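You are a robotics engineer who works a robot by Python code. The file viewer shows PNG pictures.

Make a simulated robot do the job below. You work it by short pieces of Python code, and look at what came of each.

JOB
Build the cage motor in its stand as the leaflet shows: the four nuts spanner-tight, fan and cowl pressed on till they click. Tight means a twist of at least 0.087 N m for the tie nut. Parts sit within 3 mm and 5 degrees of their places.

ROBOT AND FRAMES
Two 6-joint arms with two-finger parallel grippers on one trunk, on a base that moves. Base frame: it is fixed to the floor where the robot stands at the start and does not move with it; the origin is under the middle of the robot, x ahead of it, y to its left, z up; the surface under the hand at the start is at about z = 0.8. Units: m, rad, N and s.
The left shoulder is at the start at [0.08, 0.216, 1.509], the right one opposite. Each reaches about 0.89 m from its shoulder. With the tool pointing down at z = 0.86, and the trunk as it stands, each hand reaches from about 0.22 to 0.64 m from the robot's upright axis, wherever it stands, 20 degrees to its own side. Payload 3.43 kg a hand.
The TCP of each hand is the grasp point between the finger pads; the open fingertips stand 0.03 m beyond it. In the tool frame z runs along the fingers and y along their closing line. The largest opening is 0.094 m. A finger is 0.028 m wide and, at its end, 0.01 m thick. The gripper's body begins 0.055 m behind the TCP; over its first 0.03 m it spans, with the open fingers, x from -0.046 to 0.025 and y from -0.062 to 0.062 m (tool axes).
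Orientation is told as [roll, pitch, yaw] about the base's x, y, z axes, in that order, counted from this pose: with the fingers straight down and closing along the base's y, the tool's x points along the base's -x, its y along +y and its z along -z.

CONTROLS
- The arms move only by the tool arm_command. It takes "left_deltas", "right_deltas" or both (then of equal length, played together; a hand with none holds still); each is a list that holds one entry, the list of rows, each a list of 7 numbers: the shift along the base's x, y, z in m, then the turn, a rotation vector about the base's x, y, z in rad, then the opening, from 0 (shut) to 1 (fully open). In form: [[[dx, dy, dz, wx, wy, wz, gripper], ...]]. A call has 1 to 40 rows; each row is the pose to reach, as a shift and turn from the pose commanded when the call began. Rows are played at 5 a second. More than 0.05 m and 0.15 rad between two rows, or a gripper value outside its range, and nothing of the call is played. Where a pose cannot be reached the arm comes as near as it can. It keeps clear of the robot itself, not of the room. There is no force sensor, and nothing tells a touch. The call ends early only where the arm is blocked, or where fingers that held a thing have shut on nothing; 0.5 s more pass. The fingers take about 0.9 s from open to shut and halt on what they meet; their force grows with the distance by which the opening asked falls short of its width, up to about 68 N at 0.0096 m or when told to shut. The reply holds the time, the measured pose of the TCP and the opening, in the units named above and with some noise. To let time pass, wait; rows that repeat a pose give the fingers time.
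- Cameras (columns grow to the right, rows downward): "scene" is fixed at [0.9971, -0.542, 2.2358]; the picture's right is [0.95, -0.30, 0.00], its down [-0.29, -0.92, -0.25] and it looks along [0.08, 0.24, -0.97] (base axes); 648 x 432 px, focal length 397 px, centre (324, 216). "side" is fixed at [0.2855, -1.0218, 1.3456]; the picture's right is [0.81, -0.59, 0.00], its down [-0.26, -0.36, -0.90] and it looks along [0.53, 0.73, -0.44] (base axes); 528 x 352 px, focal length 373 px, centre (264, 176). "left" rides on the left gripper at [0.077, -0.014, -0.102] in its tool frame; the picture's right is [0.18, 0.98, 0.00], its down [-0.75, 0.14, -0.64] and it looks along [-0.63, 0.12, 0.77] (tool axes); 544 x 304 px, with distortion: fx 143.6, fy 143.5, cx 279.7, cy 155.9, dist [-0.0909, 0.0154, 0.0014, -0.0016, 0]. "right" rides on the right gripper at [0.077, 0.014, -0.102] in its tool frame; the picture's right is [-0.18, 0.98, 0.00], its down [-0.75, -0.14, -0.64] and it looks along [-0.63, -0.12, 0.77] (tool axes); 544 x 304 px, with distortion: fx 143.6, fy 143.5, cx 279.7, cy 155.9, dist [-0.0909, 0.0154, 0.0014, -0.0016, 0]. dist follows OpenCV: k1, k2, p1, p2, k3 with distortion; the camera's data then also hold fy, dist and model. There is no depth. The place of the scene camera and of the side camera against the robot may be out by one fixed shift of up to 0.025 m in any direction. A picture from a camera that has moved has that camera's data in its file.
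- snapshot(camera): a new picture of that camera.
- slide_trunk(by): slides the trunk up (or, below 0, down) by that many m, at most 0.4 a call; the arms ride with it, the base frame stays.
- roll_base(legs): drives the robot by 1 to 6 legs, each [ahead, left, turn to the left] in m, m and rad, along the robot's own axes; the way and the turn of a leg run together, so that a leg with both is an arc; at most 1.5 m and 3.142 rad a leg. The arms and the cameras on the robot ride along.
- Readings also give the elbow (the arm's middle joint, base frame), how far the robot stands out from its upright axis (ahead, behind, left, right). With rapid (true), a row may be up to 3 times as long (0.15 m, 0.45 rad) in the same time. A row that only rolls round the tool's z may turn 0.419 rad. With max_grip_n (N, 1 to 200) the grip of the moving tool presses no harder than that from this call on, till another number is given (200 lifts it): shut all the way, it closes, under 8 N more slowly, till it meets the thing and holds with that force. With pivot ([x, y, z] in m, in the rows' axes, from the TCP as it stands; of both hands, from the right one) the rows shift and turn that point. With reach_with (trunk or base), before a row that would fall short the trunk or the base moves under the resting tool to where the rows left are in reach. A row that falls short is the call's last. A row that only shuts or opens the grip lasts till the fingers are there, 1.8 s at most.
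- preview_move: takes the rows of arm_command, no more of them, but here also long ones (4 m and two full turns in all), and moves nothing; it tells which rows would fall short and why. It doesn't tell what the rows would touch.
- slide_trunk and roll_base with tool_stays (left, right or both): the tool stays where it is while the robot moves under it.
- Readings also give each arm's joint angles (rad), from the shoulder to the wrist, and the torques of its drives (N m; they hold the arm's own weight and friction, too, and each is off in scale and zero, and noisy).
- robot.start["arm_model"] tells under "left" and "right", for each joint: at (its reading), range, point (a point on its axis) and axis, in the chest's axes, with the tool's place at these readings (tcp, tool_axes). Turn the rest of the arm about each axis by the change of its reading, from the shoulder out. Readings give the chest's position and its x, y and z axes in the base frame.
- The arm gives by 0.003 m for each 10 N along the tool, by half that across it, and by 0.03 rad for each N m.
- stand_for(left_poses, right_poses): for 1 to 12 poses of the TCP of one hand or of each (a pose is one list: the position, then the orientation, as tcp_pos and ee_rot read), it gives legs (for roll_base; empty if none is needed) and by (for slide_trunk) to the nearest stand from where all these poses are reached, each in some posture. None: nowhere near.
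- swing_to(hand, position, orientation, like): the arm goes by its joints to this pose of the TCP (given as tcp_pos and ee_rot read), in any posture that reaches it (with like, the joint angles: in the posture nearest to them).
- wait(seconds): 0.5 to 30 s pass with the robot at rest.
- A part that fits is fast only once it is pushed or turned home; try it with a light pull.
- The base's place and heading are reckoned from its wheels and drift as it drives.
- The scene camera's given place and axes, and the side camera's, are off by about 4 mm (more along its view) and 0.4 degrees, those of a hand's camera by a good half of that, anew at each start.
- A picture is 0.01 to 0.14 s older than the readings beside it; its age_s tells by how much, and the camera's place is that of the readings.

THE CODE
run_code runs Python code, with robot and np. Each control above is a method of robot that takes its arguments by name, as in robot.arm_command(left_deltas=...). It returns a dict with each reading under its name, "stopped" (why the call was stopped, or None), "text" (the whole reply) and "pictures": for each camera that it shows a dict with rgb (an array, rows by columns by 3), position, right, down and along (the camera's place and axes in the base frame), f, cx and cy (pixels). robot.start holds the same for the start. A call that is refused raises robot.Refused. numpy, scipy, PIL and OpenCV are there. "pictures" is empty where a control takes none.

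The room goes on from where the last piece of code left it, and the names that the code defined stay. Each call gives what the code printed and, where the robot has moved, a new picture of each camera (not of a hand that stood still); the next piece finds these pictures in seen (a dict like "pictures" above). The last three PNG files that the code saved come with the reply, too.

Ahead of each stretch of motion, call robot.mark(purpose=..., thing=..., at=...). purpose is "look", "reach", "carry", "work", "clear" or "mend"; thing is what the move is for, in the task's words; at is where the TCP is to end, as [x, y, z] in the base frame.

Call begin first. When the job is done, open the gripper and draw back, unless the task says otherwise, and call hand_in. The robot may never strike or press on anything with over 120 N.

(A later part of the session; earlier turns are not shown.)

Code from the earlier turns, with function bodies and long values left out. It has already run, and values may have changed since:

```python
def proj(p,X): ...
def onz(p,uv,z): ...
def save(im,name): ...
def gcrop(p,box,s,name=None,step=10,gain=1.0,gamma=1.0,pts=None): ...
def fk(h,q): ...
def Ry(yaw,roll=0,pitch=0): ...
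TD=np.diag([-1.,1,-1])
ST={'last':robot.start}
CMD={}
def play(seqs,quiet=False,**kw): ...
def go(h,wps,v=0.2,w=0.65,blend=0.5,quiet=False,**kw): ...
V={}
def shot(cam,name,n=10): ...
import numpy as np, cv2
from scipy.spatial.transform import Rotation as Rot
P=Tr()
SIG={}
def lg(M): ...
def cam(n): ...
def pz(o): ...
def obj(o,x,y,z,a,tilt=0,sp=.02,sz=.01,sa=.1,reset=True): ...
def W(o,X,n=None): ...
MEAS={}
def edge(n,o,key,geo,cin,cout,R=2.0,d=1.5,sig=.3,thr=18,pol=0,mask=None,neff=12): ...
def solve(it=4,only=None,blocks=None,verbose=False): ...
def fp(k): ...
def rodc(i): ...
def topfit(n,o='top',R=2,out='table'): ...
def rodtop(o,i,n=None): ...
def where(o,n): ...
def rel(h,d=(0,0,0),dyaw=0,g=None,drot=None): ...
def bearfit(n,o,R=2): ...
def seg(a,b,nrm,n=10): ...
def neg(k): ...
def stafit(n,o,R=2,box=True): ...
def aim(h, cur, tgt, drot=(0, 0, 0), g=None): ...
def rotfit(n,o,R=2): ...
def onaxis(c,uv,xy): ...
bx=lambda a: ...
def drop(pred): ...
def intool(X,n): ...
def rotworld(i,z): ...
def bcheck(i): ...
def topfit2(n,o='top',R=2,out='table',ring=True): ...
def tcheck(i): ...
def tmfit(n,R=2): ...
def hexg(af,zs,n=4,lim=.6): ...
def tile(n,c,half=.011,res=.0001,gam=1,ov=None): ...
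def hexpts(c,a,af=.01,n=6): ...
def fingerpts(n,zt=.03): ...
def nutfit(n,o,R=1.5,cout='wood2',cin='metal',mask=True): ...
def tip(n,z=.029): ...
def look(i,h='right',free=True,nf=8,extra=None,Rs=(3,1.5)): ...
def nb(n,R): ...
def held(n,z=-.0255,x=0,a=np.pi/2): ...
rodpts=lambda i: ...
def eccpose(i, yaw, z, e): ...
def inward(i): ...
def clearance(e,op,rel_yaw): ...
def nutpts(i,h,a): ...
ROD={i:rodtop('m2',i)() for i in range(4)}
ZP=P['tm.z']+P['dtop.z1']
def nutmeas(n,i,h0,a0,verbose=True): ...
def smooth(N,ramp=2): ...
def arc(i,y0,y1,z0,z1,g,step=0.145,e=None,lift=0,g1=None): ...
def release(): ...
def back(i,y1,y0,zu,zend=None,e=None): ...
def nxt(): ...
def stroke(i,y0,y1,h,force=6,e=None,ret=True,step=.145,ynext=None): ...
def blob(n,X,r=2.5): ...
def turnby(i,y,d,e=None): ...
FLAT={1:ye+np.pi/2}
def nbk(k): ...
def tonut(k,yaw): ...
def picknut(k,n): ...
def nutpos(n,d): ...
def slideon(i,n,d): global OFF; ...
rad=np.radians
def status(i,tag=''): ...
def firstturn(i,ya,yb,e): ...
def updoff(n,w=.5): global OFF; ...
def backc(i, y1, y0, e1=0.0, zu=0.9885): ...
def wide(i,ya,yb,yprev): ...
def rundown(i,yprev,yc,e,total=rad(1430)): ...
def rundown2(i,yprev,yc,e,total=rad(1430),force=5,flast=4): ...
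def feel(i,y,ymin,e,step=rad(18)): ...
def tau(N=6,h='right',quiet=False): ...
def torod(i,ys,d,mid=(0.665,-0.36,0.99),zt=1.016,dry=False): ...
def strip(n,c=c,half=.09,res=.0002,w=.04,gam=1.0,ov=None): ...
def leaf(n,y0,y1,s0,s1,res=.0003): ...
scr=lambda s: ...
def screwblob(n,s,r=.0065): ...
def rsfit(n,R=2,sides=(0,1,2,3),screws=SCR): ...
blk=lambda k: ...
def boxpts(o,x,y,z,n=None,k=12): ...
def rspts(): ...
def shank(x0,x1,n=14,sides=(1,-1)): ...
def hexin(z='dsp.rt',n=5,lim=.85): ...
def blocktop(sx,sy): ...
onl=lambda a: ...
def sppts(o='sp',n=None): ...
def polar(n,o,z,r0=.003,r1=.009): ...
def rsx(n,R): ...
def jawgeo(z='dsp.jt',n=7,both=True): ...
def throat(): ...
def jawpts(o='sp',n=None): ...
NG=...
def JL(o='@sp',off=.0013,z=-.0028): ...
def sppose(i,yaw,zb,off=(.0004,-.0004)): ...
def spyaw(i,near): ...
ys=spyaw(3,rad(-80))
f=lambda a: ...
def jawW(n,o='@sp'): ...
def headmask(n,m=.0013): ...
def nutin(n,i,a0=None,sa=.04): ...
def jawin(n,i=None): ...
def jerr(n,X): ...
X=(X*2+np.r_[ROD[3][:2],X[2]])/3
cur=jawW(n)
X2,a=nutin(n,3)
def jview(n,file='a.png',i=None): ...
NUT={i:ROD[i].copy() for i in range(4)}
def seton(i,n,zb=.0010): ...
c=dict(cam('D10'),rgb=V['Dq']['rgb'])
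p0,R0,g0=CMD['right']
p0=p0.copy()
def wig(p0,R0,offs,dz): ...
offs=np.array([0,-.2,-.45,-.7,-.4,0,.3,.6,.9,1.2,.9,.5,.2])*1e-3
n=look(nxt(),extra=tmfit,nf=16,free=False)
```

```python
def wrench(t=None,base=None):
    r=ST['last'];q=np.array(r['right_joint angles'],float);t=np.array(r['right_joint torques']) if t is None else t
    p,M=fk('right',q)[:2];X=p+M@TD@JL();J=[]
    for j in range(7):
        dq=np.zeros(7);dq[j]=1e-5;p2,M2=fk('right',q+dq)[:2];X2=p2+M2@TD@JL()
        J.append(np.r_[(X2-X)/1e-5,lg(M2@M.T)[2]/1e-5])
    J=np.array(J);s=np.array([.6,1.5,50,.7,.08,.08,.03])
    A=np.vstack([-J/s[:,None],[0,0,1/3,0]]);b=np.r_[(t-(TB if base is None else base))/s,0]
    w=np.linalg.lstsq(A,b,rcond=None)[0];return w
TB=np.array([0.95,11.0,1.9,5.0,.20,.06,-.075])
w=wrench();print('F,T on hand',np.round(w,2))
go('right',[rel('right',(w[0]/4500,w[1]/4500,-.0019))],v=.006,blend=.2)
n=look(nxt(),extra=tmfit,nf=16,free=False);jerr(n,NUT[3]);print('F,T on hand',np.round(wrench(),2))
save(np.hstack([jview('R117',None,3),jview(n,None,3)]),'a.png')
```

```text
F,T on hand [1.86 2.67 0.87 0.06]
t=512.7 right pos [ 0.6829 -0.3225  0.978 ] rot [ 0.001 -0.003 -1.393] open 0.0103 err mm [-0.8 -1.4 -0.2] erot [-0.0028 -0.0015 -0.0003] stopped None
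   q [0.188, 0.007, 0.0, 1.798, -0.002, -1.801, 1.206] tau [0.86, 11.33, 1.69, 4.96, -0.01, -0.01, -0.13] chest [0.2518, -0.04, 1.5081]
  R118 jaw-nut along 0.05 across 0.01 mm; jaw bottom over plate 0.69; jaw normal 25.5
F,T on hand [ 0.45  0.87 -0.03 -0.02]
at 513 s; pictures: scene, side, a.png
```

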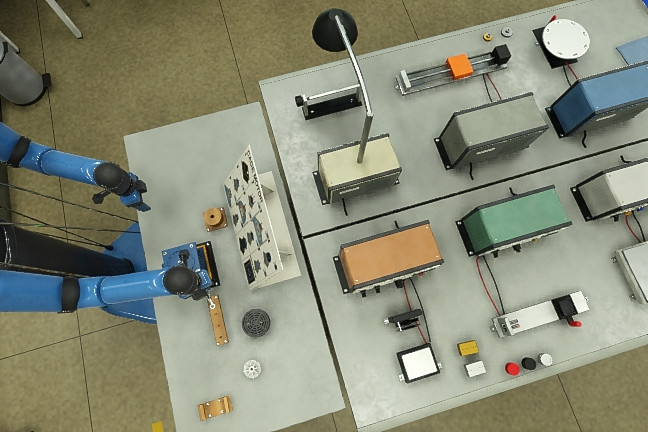

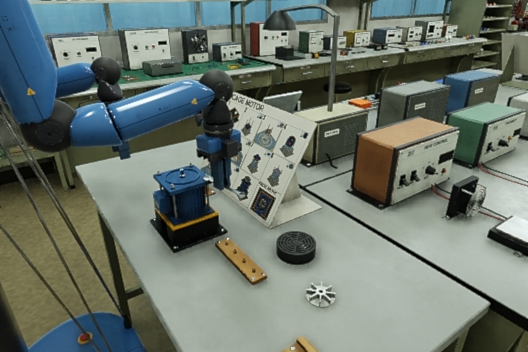

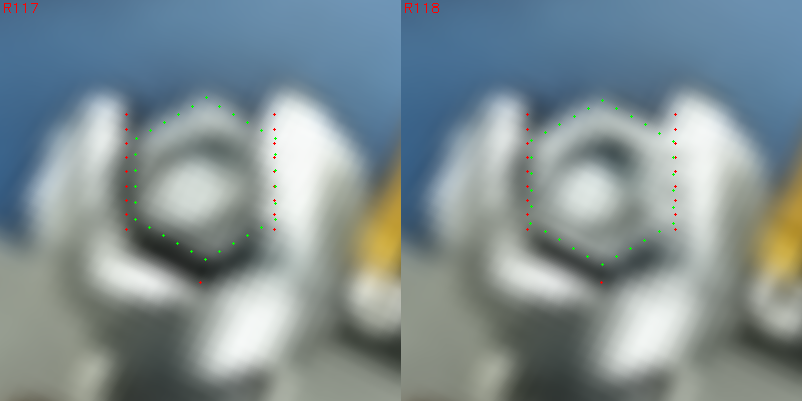

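```python
def spturn(da,nrow=None,shift=(0,0,0)):
    p,R,_=CMD['right'];c=p+R.apply(JL());N=nrow or max(2,int(np.ceil(abs(da)/.05))+1);seq=[]
    for s in (smooth(N) if N>3 else np.arange(1,N+1)/N):
        dR=Rot.from_rotvec([0,0,da*s]);seq.append((c+dR.apply(p-c)+s*np.array(shift),dR*R,0.))
    return play({'right':seq},quiet=True)
ANG={}
def tighten(i,first,step=3,Tmax=.28,amax=45):
    ANG.setdefault(i,0);da=first
    while ANG[i]<amax:
        r=spturn(-rad(da));ANG[i]+=da;w=wrench()
        print(f"t={r['t']} nut {i} turned {ANG[i]} deg F {np.round(w[:3],1)} twist {w[3]:.2f} open {r['right_opening']} tau {r['right_joint torques'][4:]} {r['stopped']}")
        if w[3]>Tmax or np.hypot(*w[:2])>7 or r['stopped']: break
        da=step if w[3]<.15 else min(step,2)
    return w
w=tighten(3,9)
n=look(nxt(),extra=tmfit,nf=16,free=False);jerr(n,NUT[3])
save(np.hstack([jview('R118',None,3),jview(n,None,3)]),'a.png')
```

```text
t=514.0 nut 3 turned 9 deg F [ 1.1  1.3 -0.6] twist -0.01 open 0.0103 tau [-0.12, -0.14, -0.15] None
t=515.0 nut 3 turned 12 deg F [ 0.5 -0.7 -0.3] twist 0.04 open 0.0103 tau [0.32, -0.1, -0.06] None
t=515.8 nut 3 turned 15 deg F [-0.2  0.1  0.7] twist 0.03 open 0.0103 tau [0.12, 0.11, -0.03] None
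t=516.6 nut 3 turned 18 deg F [ 0.3 -0.8  0.1] twist -0.03 open 0.0103 tau [0.37, -0.03, -0.12] None
t=517.6 nut 3 turned 21 deg F [0.3 0.  0.3] twist 0.05 open 0.0103 tau [0.14, -0.02, -0.04] None
t=518.4 nut 3 turned 24 deg F [ 0.8 -0.9 -0.5] twist 0.08 open 0.0103 tau [0.4, -0.16, -0.05] None
t=519.4 nut 3 turned 27 deg F [ 0.3 -0.5 -1.1] twist -0.01 open 0.0103 tau [0.37, -0.03, -0.11] None
t=520.2 nut 3 turned 30 deg F [ 1.5 -0.2  1. ] twist 0.12 open 0.0103 tau [0.09, -0.29, -0.04] None
t=521.0 nut 3 turned 33 deg F [ 1.2 -1.2  0.7] twist 0.18 open 0.0103 tau [0.36, -0.28, 0.01] None
t=521.9 nut 3 turned 35 deg F [ 0.5 -0.2  0.7] twist 0.12 open 0.0103 tau [0.16, -0.06, 0.02] None
t=522.7 nut 3 turned 38 deg F [-0.1 -0.3  0.5] twist 0.13 open 0.0103 tau [0.23, 0.07, 0.05] None
t=523.9 nut 3 turned 41 deg F [0.4 0.6 0.4] twist 0.19 open 0.0103 tau [-0.02, 0.0, 0.11] None
t=524.5 nut 3 turned 43 deg F [ 1.7 -0.1  0.5] twist 0.22 open 0.0103 tau [0.08, -0.34, 0.06] None
t=525.0 nut 3 turned 45 deg F [ 2.6 -0.1  0.5] twist 0.22 open 0.0103 tau [0.06, -0.53, 0.02] None
  R119 jaw-nut along 0.07 across -0.38 mm; jaw bottom over plate 0.44; jaw normal 40.8
at 525 s; pictures: scene, right, side, a.png
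```

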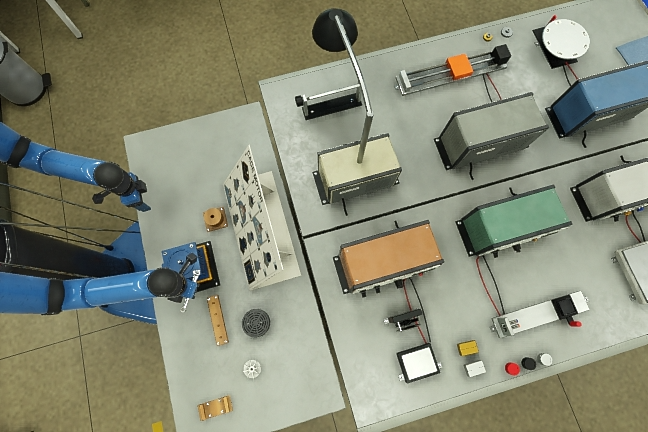

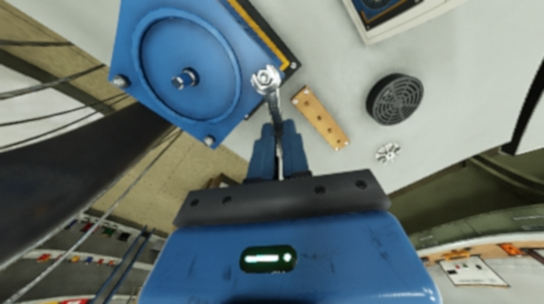

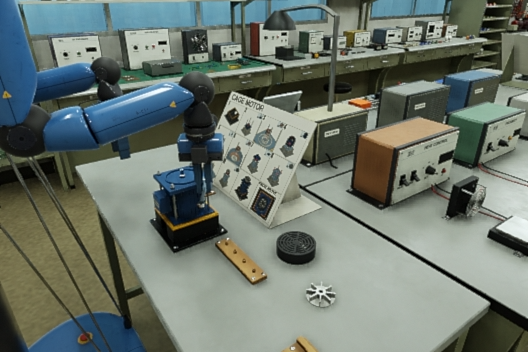

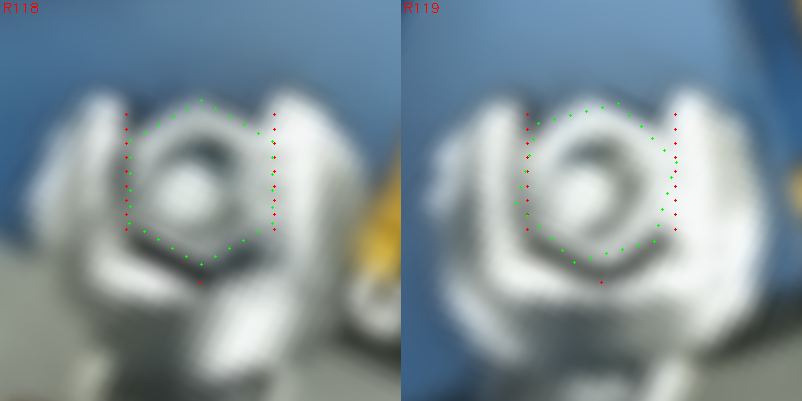

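```python
w=wrench(tau(2));print('F,T',np.round(w,2));TW={3:w[3]}
def liftoff(i,w,back=2.5,zb=.0165):
    p,R,_=CMD['right'];c=p+R.apply(JL());sh=np.r_[w[:2]/6000,0];seq=[]
    for s in(.5,1):
        dR=Rot.from_rotvec([0,0,rad(back)*s]);seq.append((c+dR.apply(p-c)+s*sh,dR*R,0.))
    p1,R1,_=seq[-1]
    for z in(.001,.003,.006,.010,.014,zb): seq.append((p1+[0,0,z],R1,0.))
    return play({'right':seq})
if w[3]>.16:
    liftoff(3,w)
    n=look(nxt(),extra=tmfit,nf=16);_,_,aj=jerr(n,NUT[3]);X,a=nutin(n,3,aj,.15);FLAT[3]=a
    save(np.hstack([jview('R119',None,3),jview(n,None,3)]),'a.png')
    for k in('R119',n):
        nutmeas(k,1,0,FLAT[1]);nutmeas(k,2,0,FLAT[2])
```

```text
tau [ 1.59   8.63   1.935  5.01   0.24  -0.37  -0.055] sd [0.09  0.08  0.045 0.21  0.06  0.09  0.005] open 0.0103 t 526.2
F,T [ 1.9  -0.37 -0.57  0.12]
at 526 s; pictures: scene, side
```

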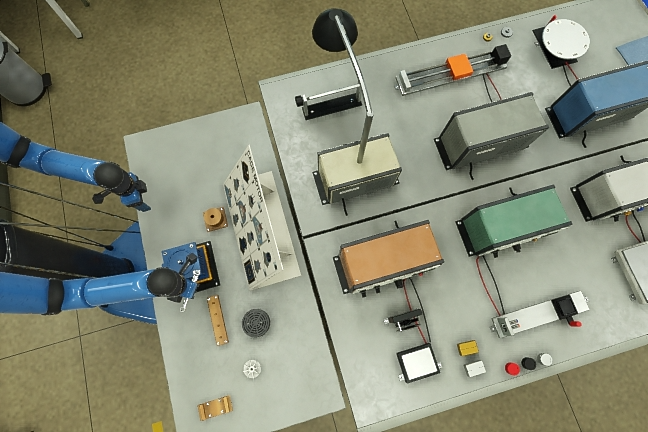

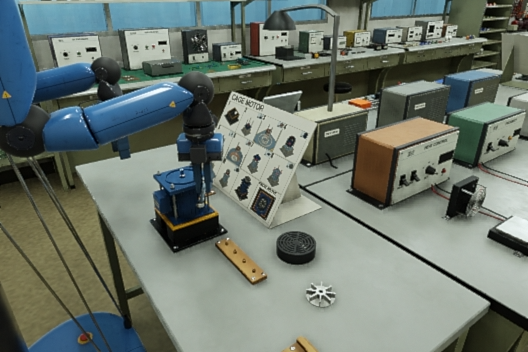

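```python
def tighten(i,first,step=4,Tmax=.3,amax=45,fine=3):
    ANG.setdefault(i,0);da=first;w=np.zeros(4)
    while ANG[i]<amax:
        r=spturn(-rad(da),shift=np.r_[w[:2]/12000,0]);ANG[i]+=da;w=wrench()
        print(f"t={r['t']} nut {i} turned {ANG[i]} deg F {np.round(w[:3],1)} twist {w[3]:.2f} open {r['right_opening']} tau {r['right_joint torques'][4:]} {r['stopped']}")
        if w[3]>Tmax or np.hypot(*w[:2])>7 or r['stopped']: break
        da=step if w[3]<.15 else fine
    return w
w=tighten(3,3,amax=57)
n=look(nxt(),extra=tmfit,nf=16,free=False);jerr(n,NUT[3])
save(np.hstack([jview('R118',None),jview('R119',None),jview(n,None)]),'a.png')
w=wrench(tau(2));print('F,T',np.round(w,2))
```

```text
t=527.1 nut 3 turned 48 deg F [1.4 0.2 1.2] twist 0.23 open 0.0103 tau [0.0, -0.26, 0.1] None
t=527.9 nut 3 turned 51 deg F [ 2.4 -2.5 -0.7] twist 0.32 open 0.0103 tau [0.67, -0.58, 0.05] None
  R120 jaw-nut along 0.15 across -0.56 mm; jaw bottom over plate 0.64; jaw normal 34.8
tau [ 0.585  7.14   1.8    4.73   0.22  -0.32  -0.01 ] sd [0.005 0.23  0.12  0.2   0.1   0.02  0.07 ] open 0.0103 t 529.0
F,T [ 1.46 -0.68  1.03  0.15]
at 529 s; pictures: scene, right, side, a.png
```

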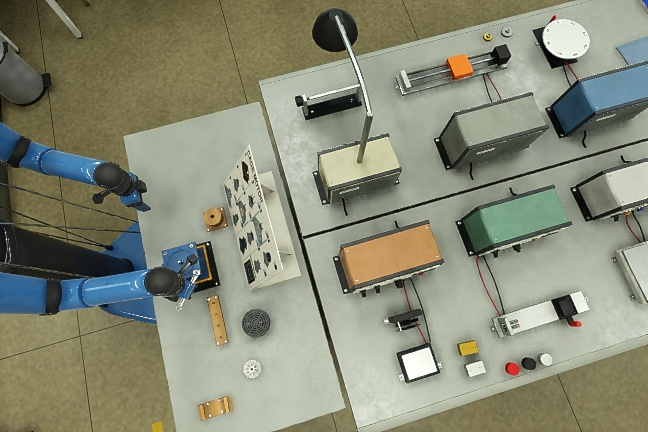

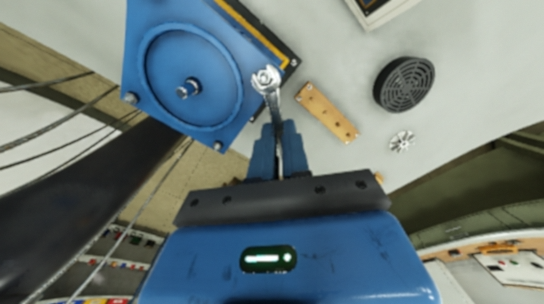

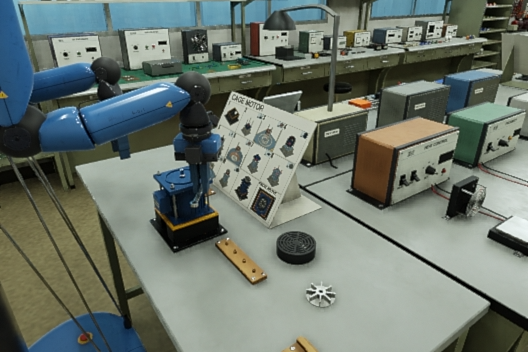

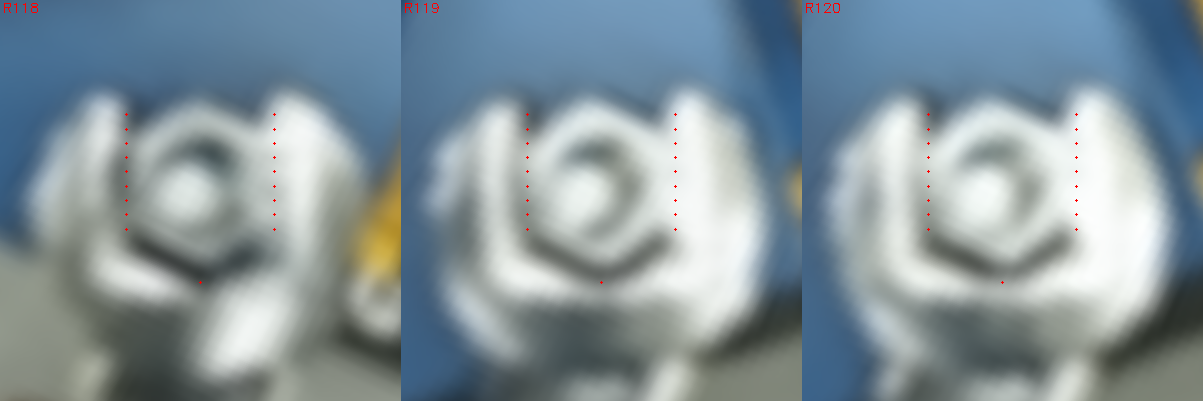

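```python
def clear(i,yaw):
    p=sppose(i,yaw,ZP,(0,0));C=np.array([[a,b,0] for a in(-.014,.014) for b in(-.016,.016)]);X=p+Ry(yaw).apply(C)
    t,M=pz('tm');L=(X-t)@M;return (np.abs(L[:,:2]).max(1)-P['dl.h']).min()
print([(a,round(clear(3,rad(a))*1e3,1)) for a in(-131,-137,-140,-143,-146)])
for k in range(3):
    y=CMD['right'][1].as_euler('xyz')[2]
    if clear(3,y-rad(3.5))<.003: break
    w=tighten(3,3.5,amax=ANG[3]+1);w=wrench(tau(2,quiet=True));print('   rest F,T',np.round(w,2))
    if w[3]>.25: break
n=look(nxt(),extra=tmfit,nf=16,free=False);jerr(n,NUT[3])
save(np.hstack([jview('R119',None),jview('R120',None),jview(n,None)]),'a.png')
```

```text
[(-131, np.float64(12.1)), (-137, np.float64(7.9)), (-140, np.float64(5.8)), (-143, np.float64(3.5)), (-146, np.float64(1.3))]
t=529.8 nut 3 turned 54.5 deg F [ 1.5 -1.6  0.5] twist 0.24 open 0.0103 tau [0.43, -0.35, 0.04] None
   rest F,T [ 1.47 -2.12  0.02  0.13]
t=531.6 nut 3 turned 58.0 deg F [ 0.7 -2.1  0.1] twist 0.33 open 0.0103 tau [0.58, -0.19, 0.14] None
   rest F,T [-0.71 -0.89  0.06  0.09]
t=533.7 nut 3 turned 61.5 deg F [ 2.1 -3.8  0.3] twist 0.38 open 0.0103 tau [0.95, -0.57, 0.06] None
   rest F,T [ 2.24 -1.42  0.83  0.26]
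  R121 jaw-nut along 0.91 across -0.62 mm; jaw bottom over plate 0.59; jaw normal 24.1
at 535 s; pictures: scene, right, side, a.png
```

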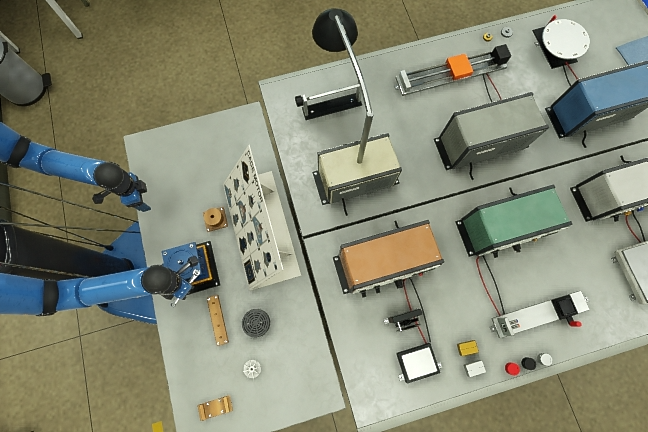

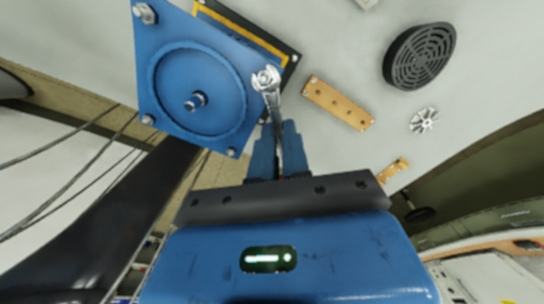

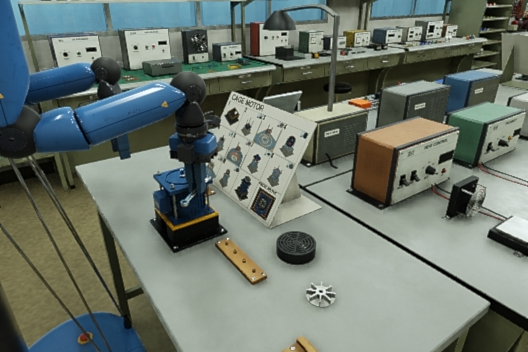

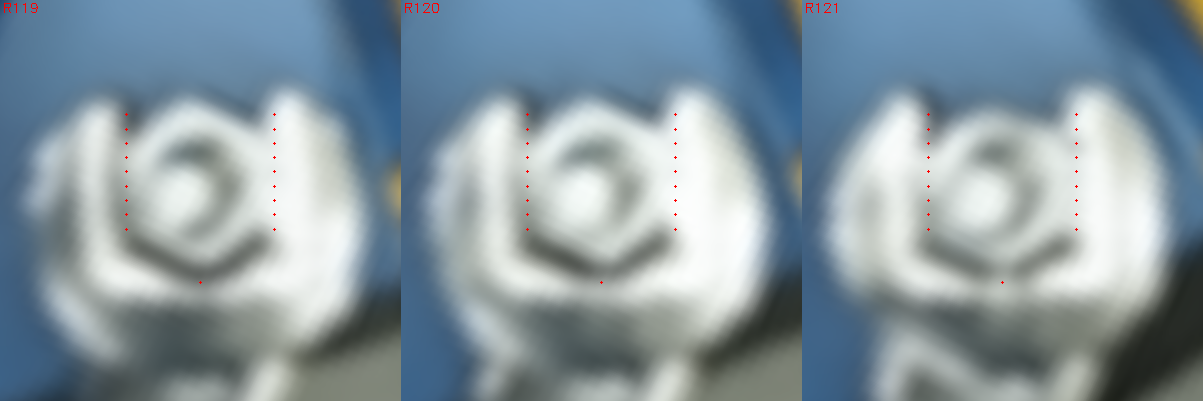

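```python
TW[3]=.38
liftoff(3,w,back=3)
n=look(nxt(),extra=tmfit,nf=16);_,_,aj=jerr(n,NUT[3]);X,a=nutin(n,3,aj,.15);FLAT[3]=a
save(np.hstack([jview('R121',None,3),jview(n,None,3)]),'a.png')
for k in('R119','R120',n):
    nutmeas(k,1,0,FLAT[1])
nutmeas(n,0,0,FLAT[0]);nutmeas('R121',0,0,FLAT[0])
print([(a,round(clear(1,rad(a))*1e3,1)) for a in(148,88,40,35,30)])
```

```text
t=536.9 right pos [ 0.6301 -0.3048  0.9956] rot [ 0.001 -0.002 -2.413] open 0.0103 err mm [-0.7  0.2  0.9] erot [-0.0021  0.0008  0.0007] stopped None
   q [0.171, -0.136, 0.0, 1.998, -0.002, -1.862, 2.244] tau [0.79, 7.33, 1.92, 5.06, 0.14, 0.04, -0.09] chest [0.2522, -0.0394, 1.509]
  R122 jaw-nut along 0.16 across -1.00 mm; jaw bottom over plate 17.64; jaw normal 27.0
  nut 3 d mm [ 0.37 -0.15] flat 26.1 +- 2.4 pts 16
qR119_1 x=583.9(0.1) y=-176.5(0.1) z=955.1(0.2) a=262.6(61.4)
R119 qR119_1/hex:15:2.0
gap mm 0.9133527575023725 flat angle deg 15.045849492362384 expected 13.0
qR120_1 x=584.1(0.1) y=-176.3(0.1) z=954.8(0.2) a=229.4(58.0)
R120 qR120_1/hex:22:1.3
gap mm 0.5973391609868095 flat angle deg 13.143896086049358 expected 13.0
qR122_1 x=584.1(0.1) y=-176.3(0.1) z=954.5(0.2) a=337.8(58.0)
R122 qR122_1/hex:31:0.7
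gap mm 0.27789319439608384 flat angle deg 19.356189686663573 expected 13.0
qR122_0 x=672.2(0.1) y=-177.7(0.1) z=954.0(0.3) a=1550.2(35.4)
R122 qR122_0/hex:22:0.8
gap mm -0.2317290417853668 flat angle deg 28.82071598153391 expected 28.0
qR121_0 x=672.4(0.1) y=-177.6(0.1) z=953.9(0.2) a=1535.0(32.5)
R121 qR121_0/hex:25:1.0
gap mm -0.33602202831983785 flat angle deg 27.950699935775944 expected 28.0
[(148, np.float64(22.4)), (88, np.float64(30.8)), (40, np.float64(5.6)), (35, np.float64(1.9)), (30, np.float64(-1.9))]
at 537 s; pictures: scene, right, side, a.png
```

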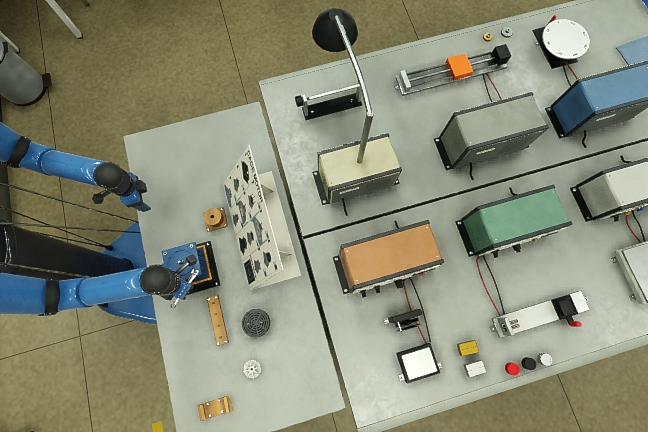

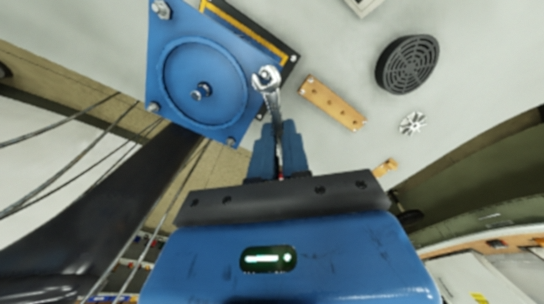

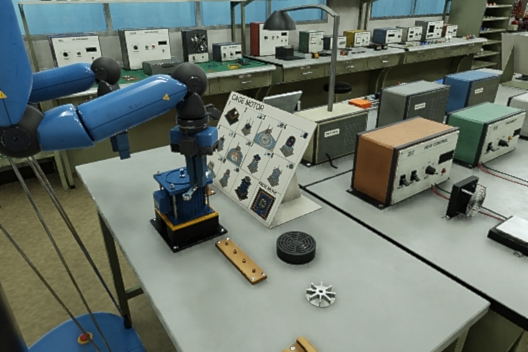

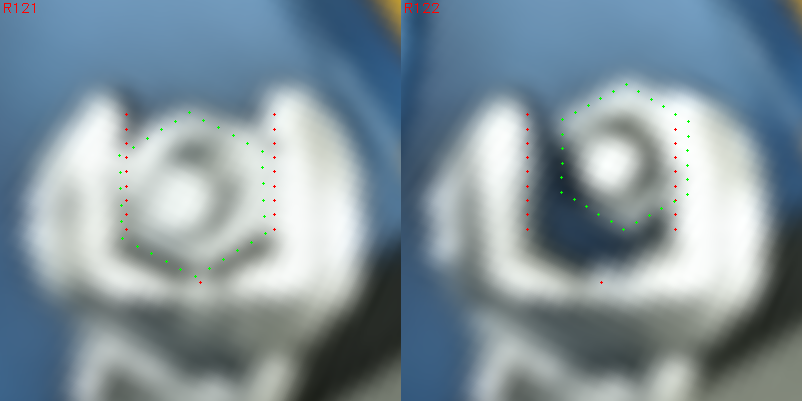

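```python
FLAT[1]=rad(14.1);FLAT[0]=rad(28.2)
def prevlong(poses):
    p,R,g0=CMD['right'];y0=R.as_euler('xyz')[2]
    rows=[[*(np.array(q)-p),0,0,y-y0,g0] for q,y in poses]
    print(robot.preview_move(right_deltas=[[list(map(float,r)) for r in rows]])['text'])
def sppath(i0,i1,ys,zt=.982,N=8,bow=(0,0)):
    y0=CMD['right'][1].as_euler('xyz')[2];c0=CMD['right'][0]+CMD['right'][1].apply(JL());c1=np.r_[ROD[i1][:2],.9642];out=[]
    for a in np.linspace(0,1,N+1):
        b=.03+.955*a;y=y0+b*(ys-y0);c=c0+a*(c1-c0)+4*a*(1-a)*np.r_[bow,0];c[2]=zt;out.append((c-Ry(y).apply(JL()),y))
    out.append((c1-Ry(ys).apply(JL()),ys));return out
ys=spyaw(1,rad(148));print(np.degrees(ys))
path=sppath(3,1,ys)
for q,y in path: print(np.round(q,3),round(np.degrees(y)),round(np.hypot(q[0]-.331,q[1]+.255),3))
prevlong(path+[(sppose(1,ys-rad(a),.950),ys-rad(a)) for a in(0,15,30,45,60)])
```

```text
148.79736603548477
[ 0.637 -0.311  1.01 ] -130 0.311
[ 0.658 -0.311  1.01 ] -95 0.332
[ 0.679 -0.292  1.01 ] -61 0.35
[ 0.691 -0.256  1.01 ] -27 0.36
[ 0.684 -0.212  1.01 ] 7 0.356
[ 0.658 -0.17   1.01 ] 42 0.338
[ 0.618 -0.143  1.01 ] 76 0.308
[ 0.573 -0.135  1.01 ] 110 0.271
[ 0.536 -0.145  1.01 ] 144 0.233
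[ 0.534 -0.149  0.992] 149 0.229
every row is in reach
at 537 s; pictures: scene, side
```

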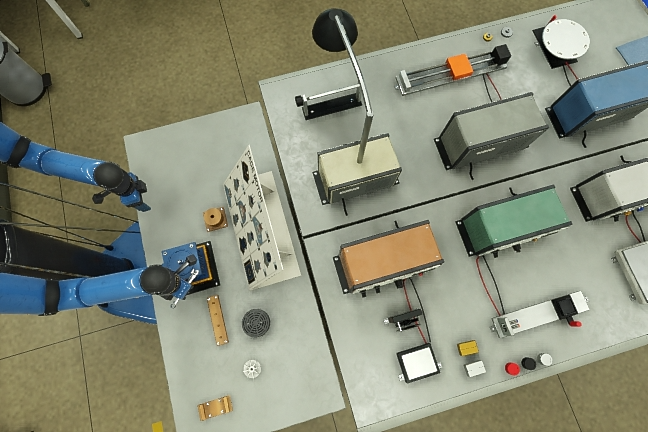

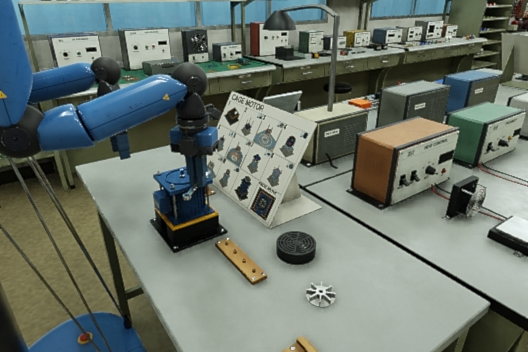

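```python
def spcarry(i0,i1,near,**kw):
    ys=spyaw(i1,rad(near));path=sppath(i0,i1,ys,**kw)
    robot.mark(purpose='carry',thing='spanner',at=list(sppose(i1,ys,.950)))
    go('right',[(q+[-.0004,.0003,0],y,None) for q,y in path],v=.07,w=.72,blend=.35)
    n=look(nxt(),extra=tmfit,nf=16);X,a=nutin(n,i1,None,.06);jerr(n,X);NUT[i1]=(2*X+np.r_[ROD[i1][:2],X[2]])/3
    jview(n,'a.png',i1);return n,a
n,a=spcarry(3,1,148);T1=np.array(ST['last']['right_joint torques'])
```

```text
t=545.3 right pos [ 0.5341 -0.1488  0.9927] rot [0.001 0.002 2.594] open 0.0103 err mm [ 0.3 -0.6  0.3] erot [-0.0019 -0.0012 -0.003 ] stopped None
   q [-0.485, -0.351, 0.0, 2.169, -0.003, -1.817, -2.107] tau [0.88, 3.0, 2.08, 5.29, 0.1, 0.01, 0.0] chest [0.2522, -0.0394, 1.509]
  nut 1 d mm [ 0.28 -0.17] flat 14.1 +- 2.5 pts 13
  R123 jaw-nut along -0.81 across -1.47 mm; jaw bottom over plate 15.21; jaw normal 14.0
at 545 s; pictures: scene, right, side, a.png
```

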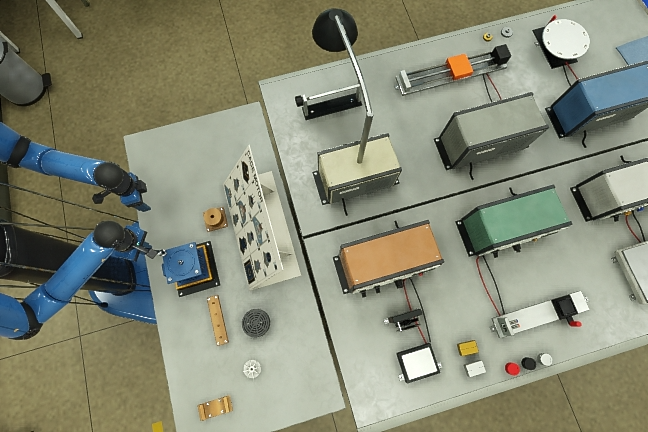

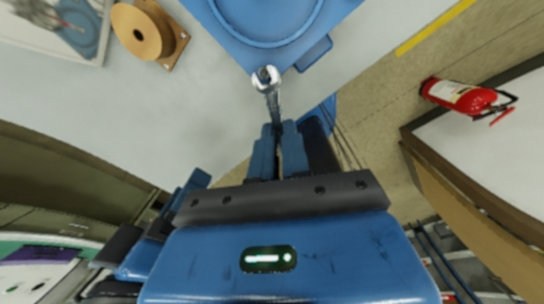

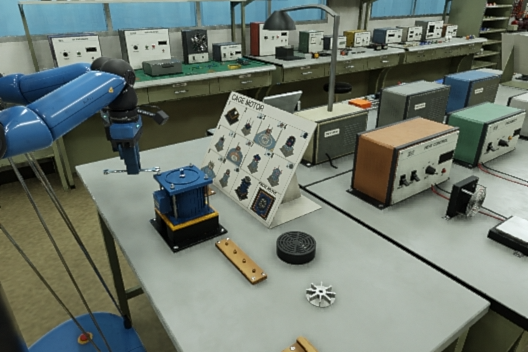

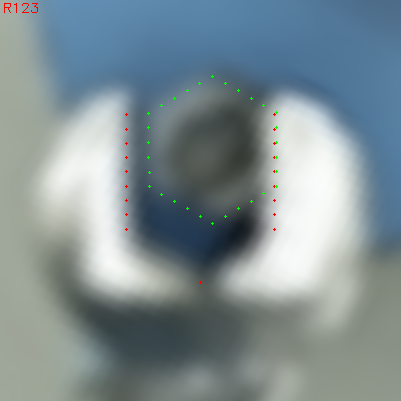

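```python
def seton(i,n):
    global TB
    X=NUT[i];cur=jawW(n);Ts=[ST['last']['right_joint torques']]
    go('right',[aim('right',cur,np.r_[X[:2],.9622]),aim('right',cur,np.r_[X[:2],ZP+.0064])],v=.018,blend=.3,quiet=True)
    n=look(nxt(),extra=tmfit,nf=16);Ts.append(ST['last']['right_joint torques'])
    X2,a=nutin(n,i);X=NUT[i]=(X+X2)/2;al,ac,_=jerr(n,X)
    robot.mark(purpose='work',thing='tie nut',at=list(CMD['right'][0]+[0,0,-.0054]))
    if abs(ac)>.0006:
        go('right',[aim('right',jawW(n),np.r_[X[:2],ZP+.0058])],v=.01,blend=.2,quiet=True)
        n=look(nxt(),extra=tmfit,nf=16);jerr(n,X);Ts.append(ST['last']['right_joint torques'])
    TB=np.mean(Ts,0);TB[3]=Ts[-1][3];TB[4:]=(np.sum(Ts,0)[4:]+np.array([.16,.05,-.07])*[2,2,8])/(len(Ts)+np.array([2,2,8]));print('  TB',np.round(TB,2))
    cur=jawW(n);p0=CMD['right'][0];p1,R1,_=aim('right',cur,np.r_[X[:2],ZP+.0055]);p2=aim('right',cur,np.r_[X[:2],ZP+.0030])[0]
    seq=[((p0+p1)/2,R1,0.),(p1,R1,0.)]
    for s,o in zip((.25,.45,.6,.7,.8,.9,1),(.25,.5,.2,-.2,-.5,-.25,0)): seq.append((p1+s*(p2-p1),Rot.from_rotvec([0,0,o*1e-3/.055])*R1,0.))
    play({'right':seq},quiet=True)
    n2=look(nxt(),extra=tmfit,nf=16,free=False);jerr(n2,X);w=wrench();print('  F,T',np.round(w,2));ims=[jview(n,None,i),jview(n2,None,i)]
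    ok=jawW(n2)[2]-ZP<.0039
    if ok:
        go('right',[rel('right',(w[0]/4500,w[1]/4500,ZP+.0011-jawW(n2)[2]))],v=.008,blend=.2,quiet=True)
        n2=look(nxt(),extra=tmfit,nf=16,free=False);jerr(n2,X);w=wrench();print('  F,T',np.round(w,2));ims.append(jview(n2,None,i));ok=jawW(n2)[2]-ZP<.002
    save(np.hstack(ims),'a.png');return n2,ok
n,ok=seton(1,n);print(ok)
```

```text
nut 1 d mm [ 0.32 -0.49] flat 13.8 +- 1.7 pts 19
  R124 jaw-nut along -0.42 across 0.41 mm; jaw bottom over plate 6.03; jaw normal 13.8
  TB [ 0.98  3.41  1.92  5.4   0.14  0.01 -0.07]
  R125 jaw-nut along 0.20 across 0.72 mm; jaw bottom over plate 4.03; jaw normal 13.8
  F,T [-1.42  0.27  2.99  0.03]
False
at 549 s; pictures: scene, right, side, a.png
```

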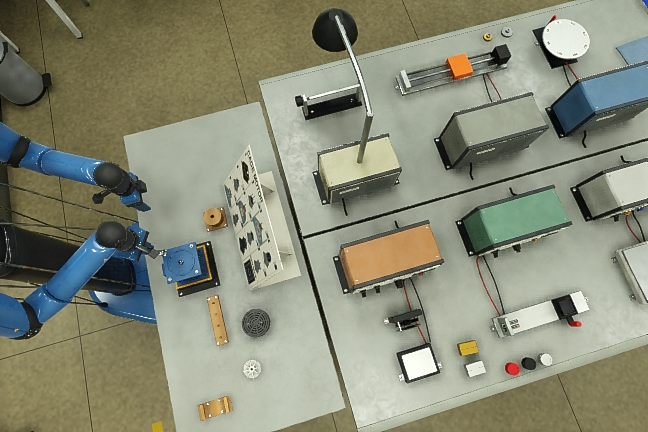

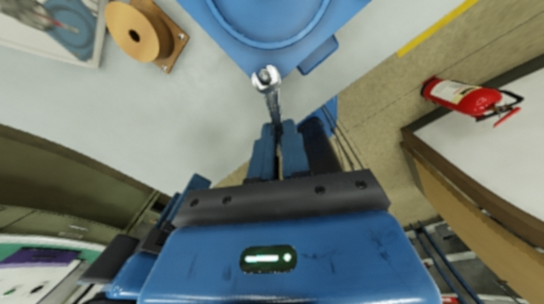

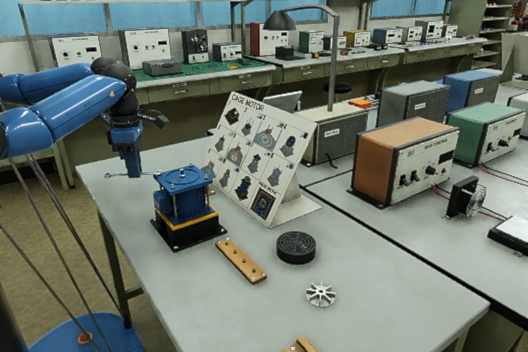

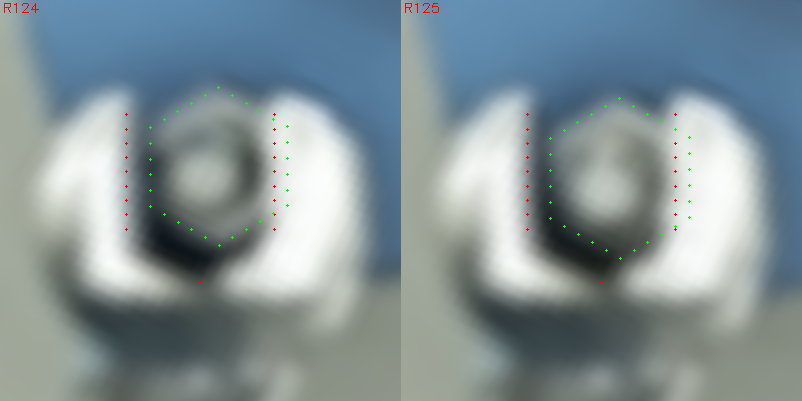

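```python
def slidein(i,n,over=.0006):
    X=NUT[i];al,ac,_=jerr(n,X);p0,R0,_=CMD['right'];e=-ac-np.sign(ac)*over
    offs=list(np.linspace(0,e,int(abs(e)/.00028)+2)[1:])+[(e-ac)/2,-ac]
    play({'right':[(p0,Rot.from_rotvec([0,0,o/.055])*R0,0.) for o in offs]},quiet=True)
    n2=look(nxt(),extra=tmfit,nf=16,free=False);al,ac,_=jerr(n2,X);w=wrench();print('  F,T',np.round(w,2));ims=[jview(n,None,i),jview(n2,None,i)]
    ok=jawW(n2)[2]-ZP<.0036 and abs(ac)<.0005
    if ok:
        go('right',[rel('right',(w[0]/4500,w[1]/4500,ZP+.0011-jawW(n2)[2]))],v=.008,blend=.2,quiet=True)
        n2=look(nxt(),extra=tmfit,nf=16,free=False);jerr(n2,X);w=wrench();print('  F,T',np.round(w,2));ims.append(jview(n2,None,i));ok=jawW(n2)[2]-ZP<.002
    save(np.hstack(ims),'a.png');return n2,ok
n,ok=slidein(1,n);print(ok)
```

```text
R125 jaw-nut along 0.20 across 0.72 mm; jaw bottom over plate 4.03; jaw normal 13.8
  R126 jaw-nut along 0.33 across -0.59 mm; jaw bottom over plate 4.65; jaw normal 13.3
  F,T [-0.58  0.1   2.44 -0.01]
False
at 550 s; pictures: scene, side, a.png
```

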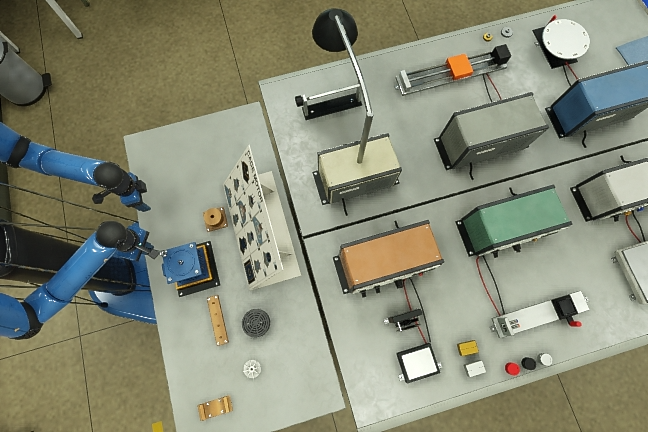

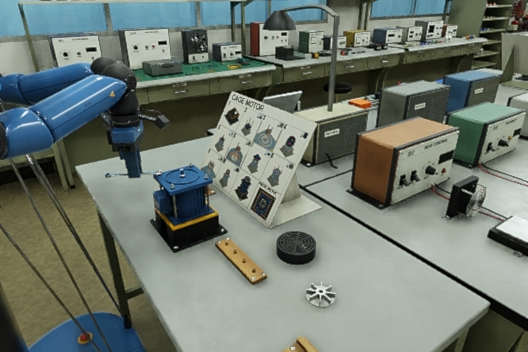

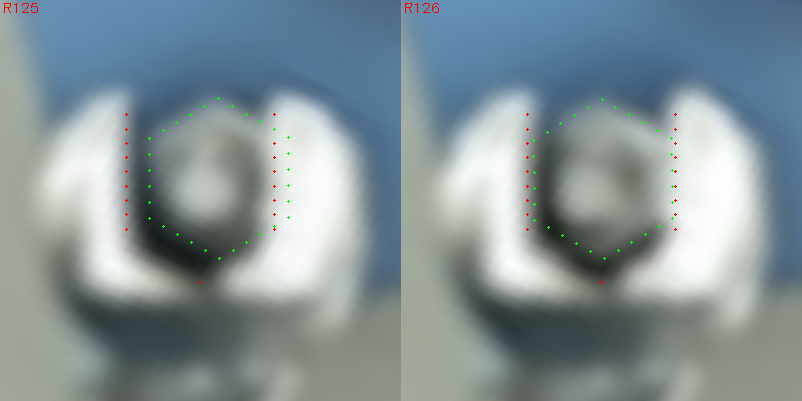

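```python
def nutin2(n,i,a0=None,sa=.12,verbose=True):
    o='qq';obj(o,NUT[i][0],NUT[i][1],ZP+.0050,FLAT[i] if a0 is None else a0,sp=.0004,sz=.00001,sa=sa)
    for R in (1.6,1.3,1.1):
        edge(n,o,'hex',hexg(.010,[0],n=8,lim=.8),'any','anyblue',R=R,d=1.3,neff=20,mask=headmask(n,.001),chan=[1.2,0,-.8],thr=8)
        edge(n,o,'hex2',hexg(.010,[0],n=8,lim=.8),'any','dark',pol=-1,R=R,d=1.1,neff=20,mask=headmask(n,.001),thr=8,sig=.45)
        solve(2,only=lambda a:a.startswith(o+'.'),blocks=lambda k:k[0]==n)
    k=[len(MEAS.get((n,o,kk),[[]])[0]) for kk in('hex','hex2')];X=W(o,[0,0,0])
    if verbose: print('  ',n,'nut',i,'d mm',np.round((X-ROD[i])[:2]*1e3,2),'flat',round(np.degrees(P['qq.a'])%60,1),'+-',round(np.degrees(SIG['qq.a']),1),'pts',k)
    drop(lambda k:k[1]==o);return X,P['qq.a']
shot('right','Rz',48);V[n]['rgb']=V['Rz']['rgb'];V[n].pop('spl',None)
for k in('R123','R124','R125',n):
    X,a=nutin2(k,1);jerr(k,X)
def enh(im,lo=40,hi=170): return (np.clip((im.astype(float)-lo)/(hi-lo),0,1)*255).astype(np.uint8)
ims=[jview(k,None) for k in('R124','R125',n)]
save(np.vstack([np.hstack([enh(i) for i in ims]),np.hstack([np.repeat(enh(128+3*(i[...,:1].astype(float)-i[...,2:]),0,160),3,2) for i in ims])]),'a.png')
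```

```text
R123 nut 1 d mm [ 0.37 -0.34] flat 16.8 +- 2.2 pts [31, 0]
  R123 jaw-nut along -0.93 across -1.33 mm; jaw bottom over plate 15.21; jaw normal 14.0
   R124 nut 1 d mm [ 0.34 -0.34] flat 10.0 +- 2.6 pts [22, 0]
  R124 jaw-nut along -0.51 across 0.43 mm; jaw bottom over plate 6.03; jaw normal 13.8
   R125 nut 1 d mm [ 0.32 -0.37] flat 12.8 +- 2.3 pts [17, 3]
  R125 jaw-nut along 0.12 across 0.77 mm; jaw bottom over plate 4.03; jaw normal 13.8
   R126 nut 1 d mm [ 0.36 -0.27] flat 14.8 +- 2.3 pts [14, 7]
  R126 jaw-nut along 0.24 across -0.65 mm; jaw bottom over plate 4.65; jaw normal 13.3
at 550 s; pictures: a.png
```

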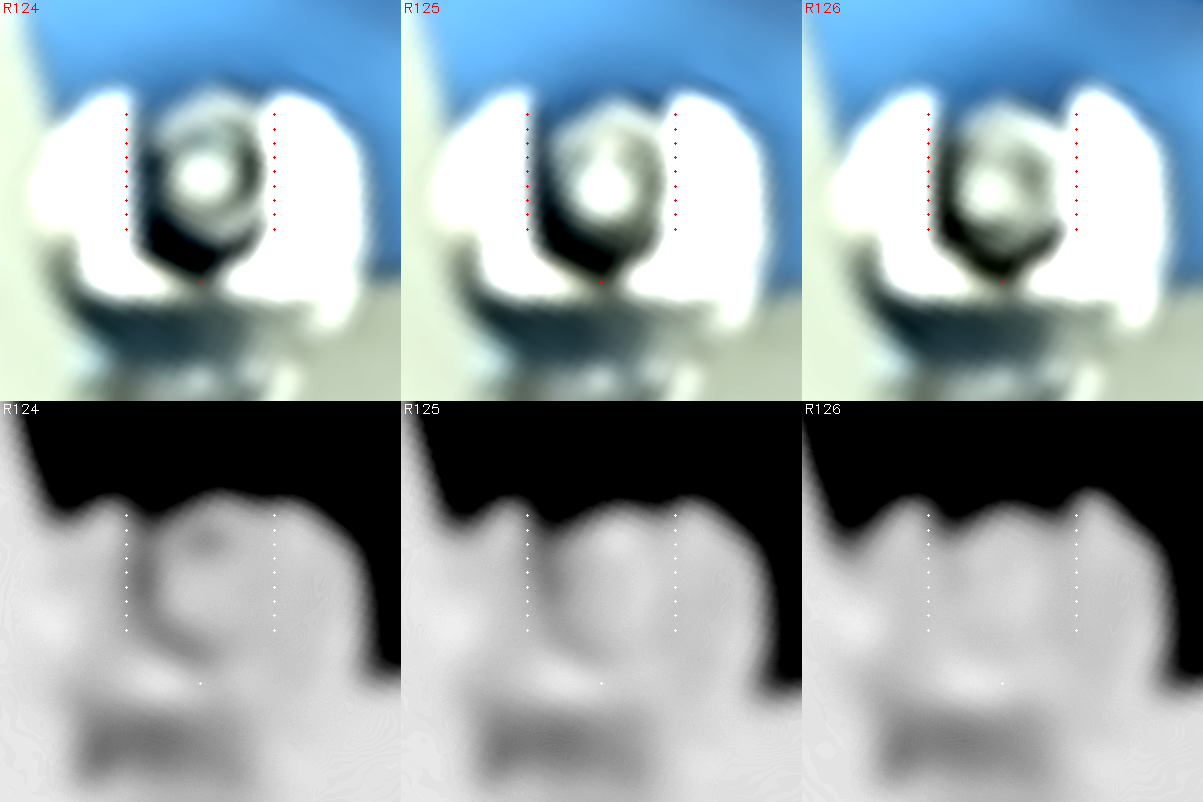

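```python
def dipon(i,n,ac,dz=0.,pre=None):
    # rows: roll the right cheek down, slide it against the flat, level out
    p0,R0,_=CMD['right'];c=p0+R0.apply(JL());a=R0.as_euler('xyz')[2]+P['@sp.a']+P['dsp.ja'];u=np.array([np.cos(a),np.sin(a),0]);v=np.cross([0,0,1],u)
    def row(roll,s,z,al=0):
        dR=Rot.from_rotvec(u*rad(roll));return (c+dR.apply(p0-c)+s*v+al*u+[0,0,z],dR*R0,0.)
    e=-ac+.0006
    seq=[row(1.3,0,0),row(2.7,0,-.0001),row(4,0,-.0002)]+[row(4,e*k/5,-.0002) for k in range(1,6)]+[row(3,e,-.0004),row(2,e-.0002,-.0005),row(1,e-.0004,-.0006),row(0,e-.0005,-.0007)]
    play({'right':seq},quiet=True)
def finish_on(i,n):
    X=NUT[i];n2=look(nxt(),extra=tmfit,nf=16,free=False);al,ac,_=jerr(n2,X);w=wrench();print('  F,T',np.round(w,2));ims=[jview(n,None,i),jview(n2,None,i)]
    ok=jawW(n2)[2]-ZP<.0036 and abs(ac)<.0007
    if ok and jawW(n2)[2]-ZP>.0016:
        go('right',[rel('right',(w[0]/4500,w[1]/4500,ZP+.0011-jawW(n2)[2]))],v=.008,blend=.2,quiet=True)
        n2=look(nxt(),extra=tmfit,nf=16,free=False);jerr(n2,X);w=wrench();print('  F,T',np.round(w,2));ims.append(jview(n2,None,i));ok=jawW(n2)[2]-ZP<.002
    save(np.hstack(ims),'a.png');return n2,ok
dipon(1,n,-.0006);n,ok=finish_on(1,n);print(ok)
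```

```text
R127 jaw-nut along 0.03 across -0.02 mm; jaw bottom over plate 2.56; jaw normal 13.1
  F,T [-0.16  0.03  0.67 -0.08]
  R128 jaw-nut along 0.03 across 0.02 mm; jaw bottom over plate 0.90; jaw normal 13.2
  F,T [-0.18 -0.06  0.4   0.01]
True
at 554 s; pictures: scene, right, side, a.png
```

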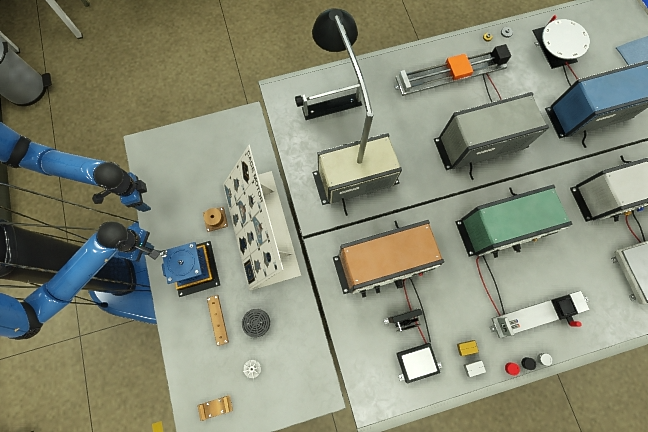

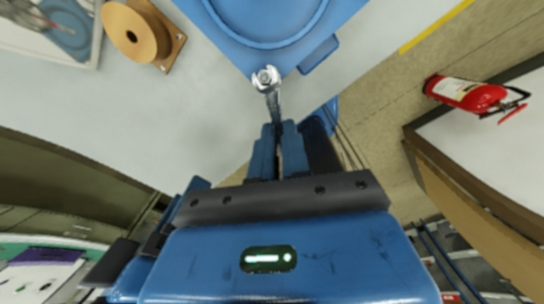

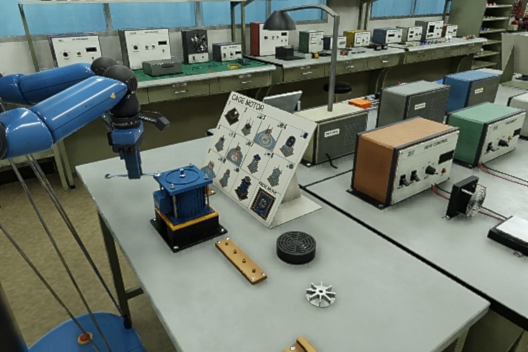

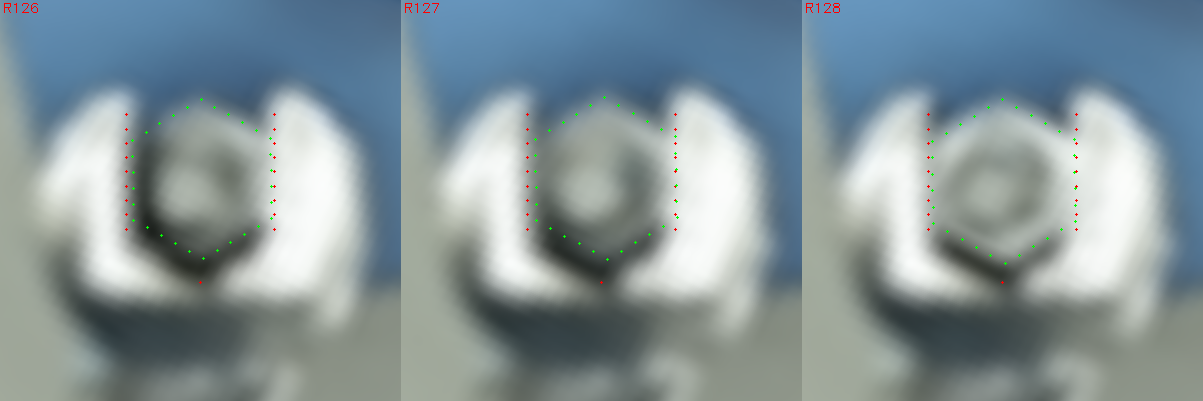

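```python
w=tighten(1,30,step=8,fine=5,amax=80,Tmax=.32)
n=look(nxt(),extra=tmfit,nf=16,free=False);jerr(n,NUT[1])
save(np.hstack([jview('R128',None),jview(n,None)]),'a.png')
```

```text
t=556.4 nut 1 turned 30 deg F [-1.8 -0.7  1. ] twist 0.16 open 0.0103 tau [0.12, 0.46, -0.02] None
t=557.2 nut 1 turned 35 deg F [-2.  -0.3  1.2] twist 0.11 open 0.0103 tau [0.04, 0.45, -0.07] None
t=558.3 nut 1 turned 43 deg F [-1.1 -1.  -1.8] twist 0.23 open 0.0103 tau [0.06, 0.3, 0.09] None
t=559.2 nut 1 turned 48 deg F [-1.2  1.4 -1.1] twist 0.30 open 0.0103 tau [-0.41, 0.06, 0.18] None
t=560.0 nut 1 turned 53 deg F [-2.1  0.4 -0.7] twist 0.39 open 0.0103 tau [-0.3, 0.37, 0.21] None
  R129 jaw-nut along -0.64 across -0.29 mm; jaw bottom over plate -0.02; jaw normal 20.8
at 560 s; pictures: scene, right, side, a.png
```

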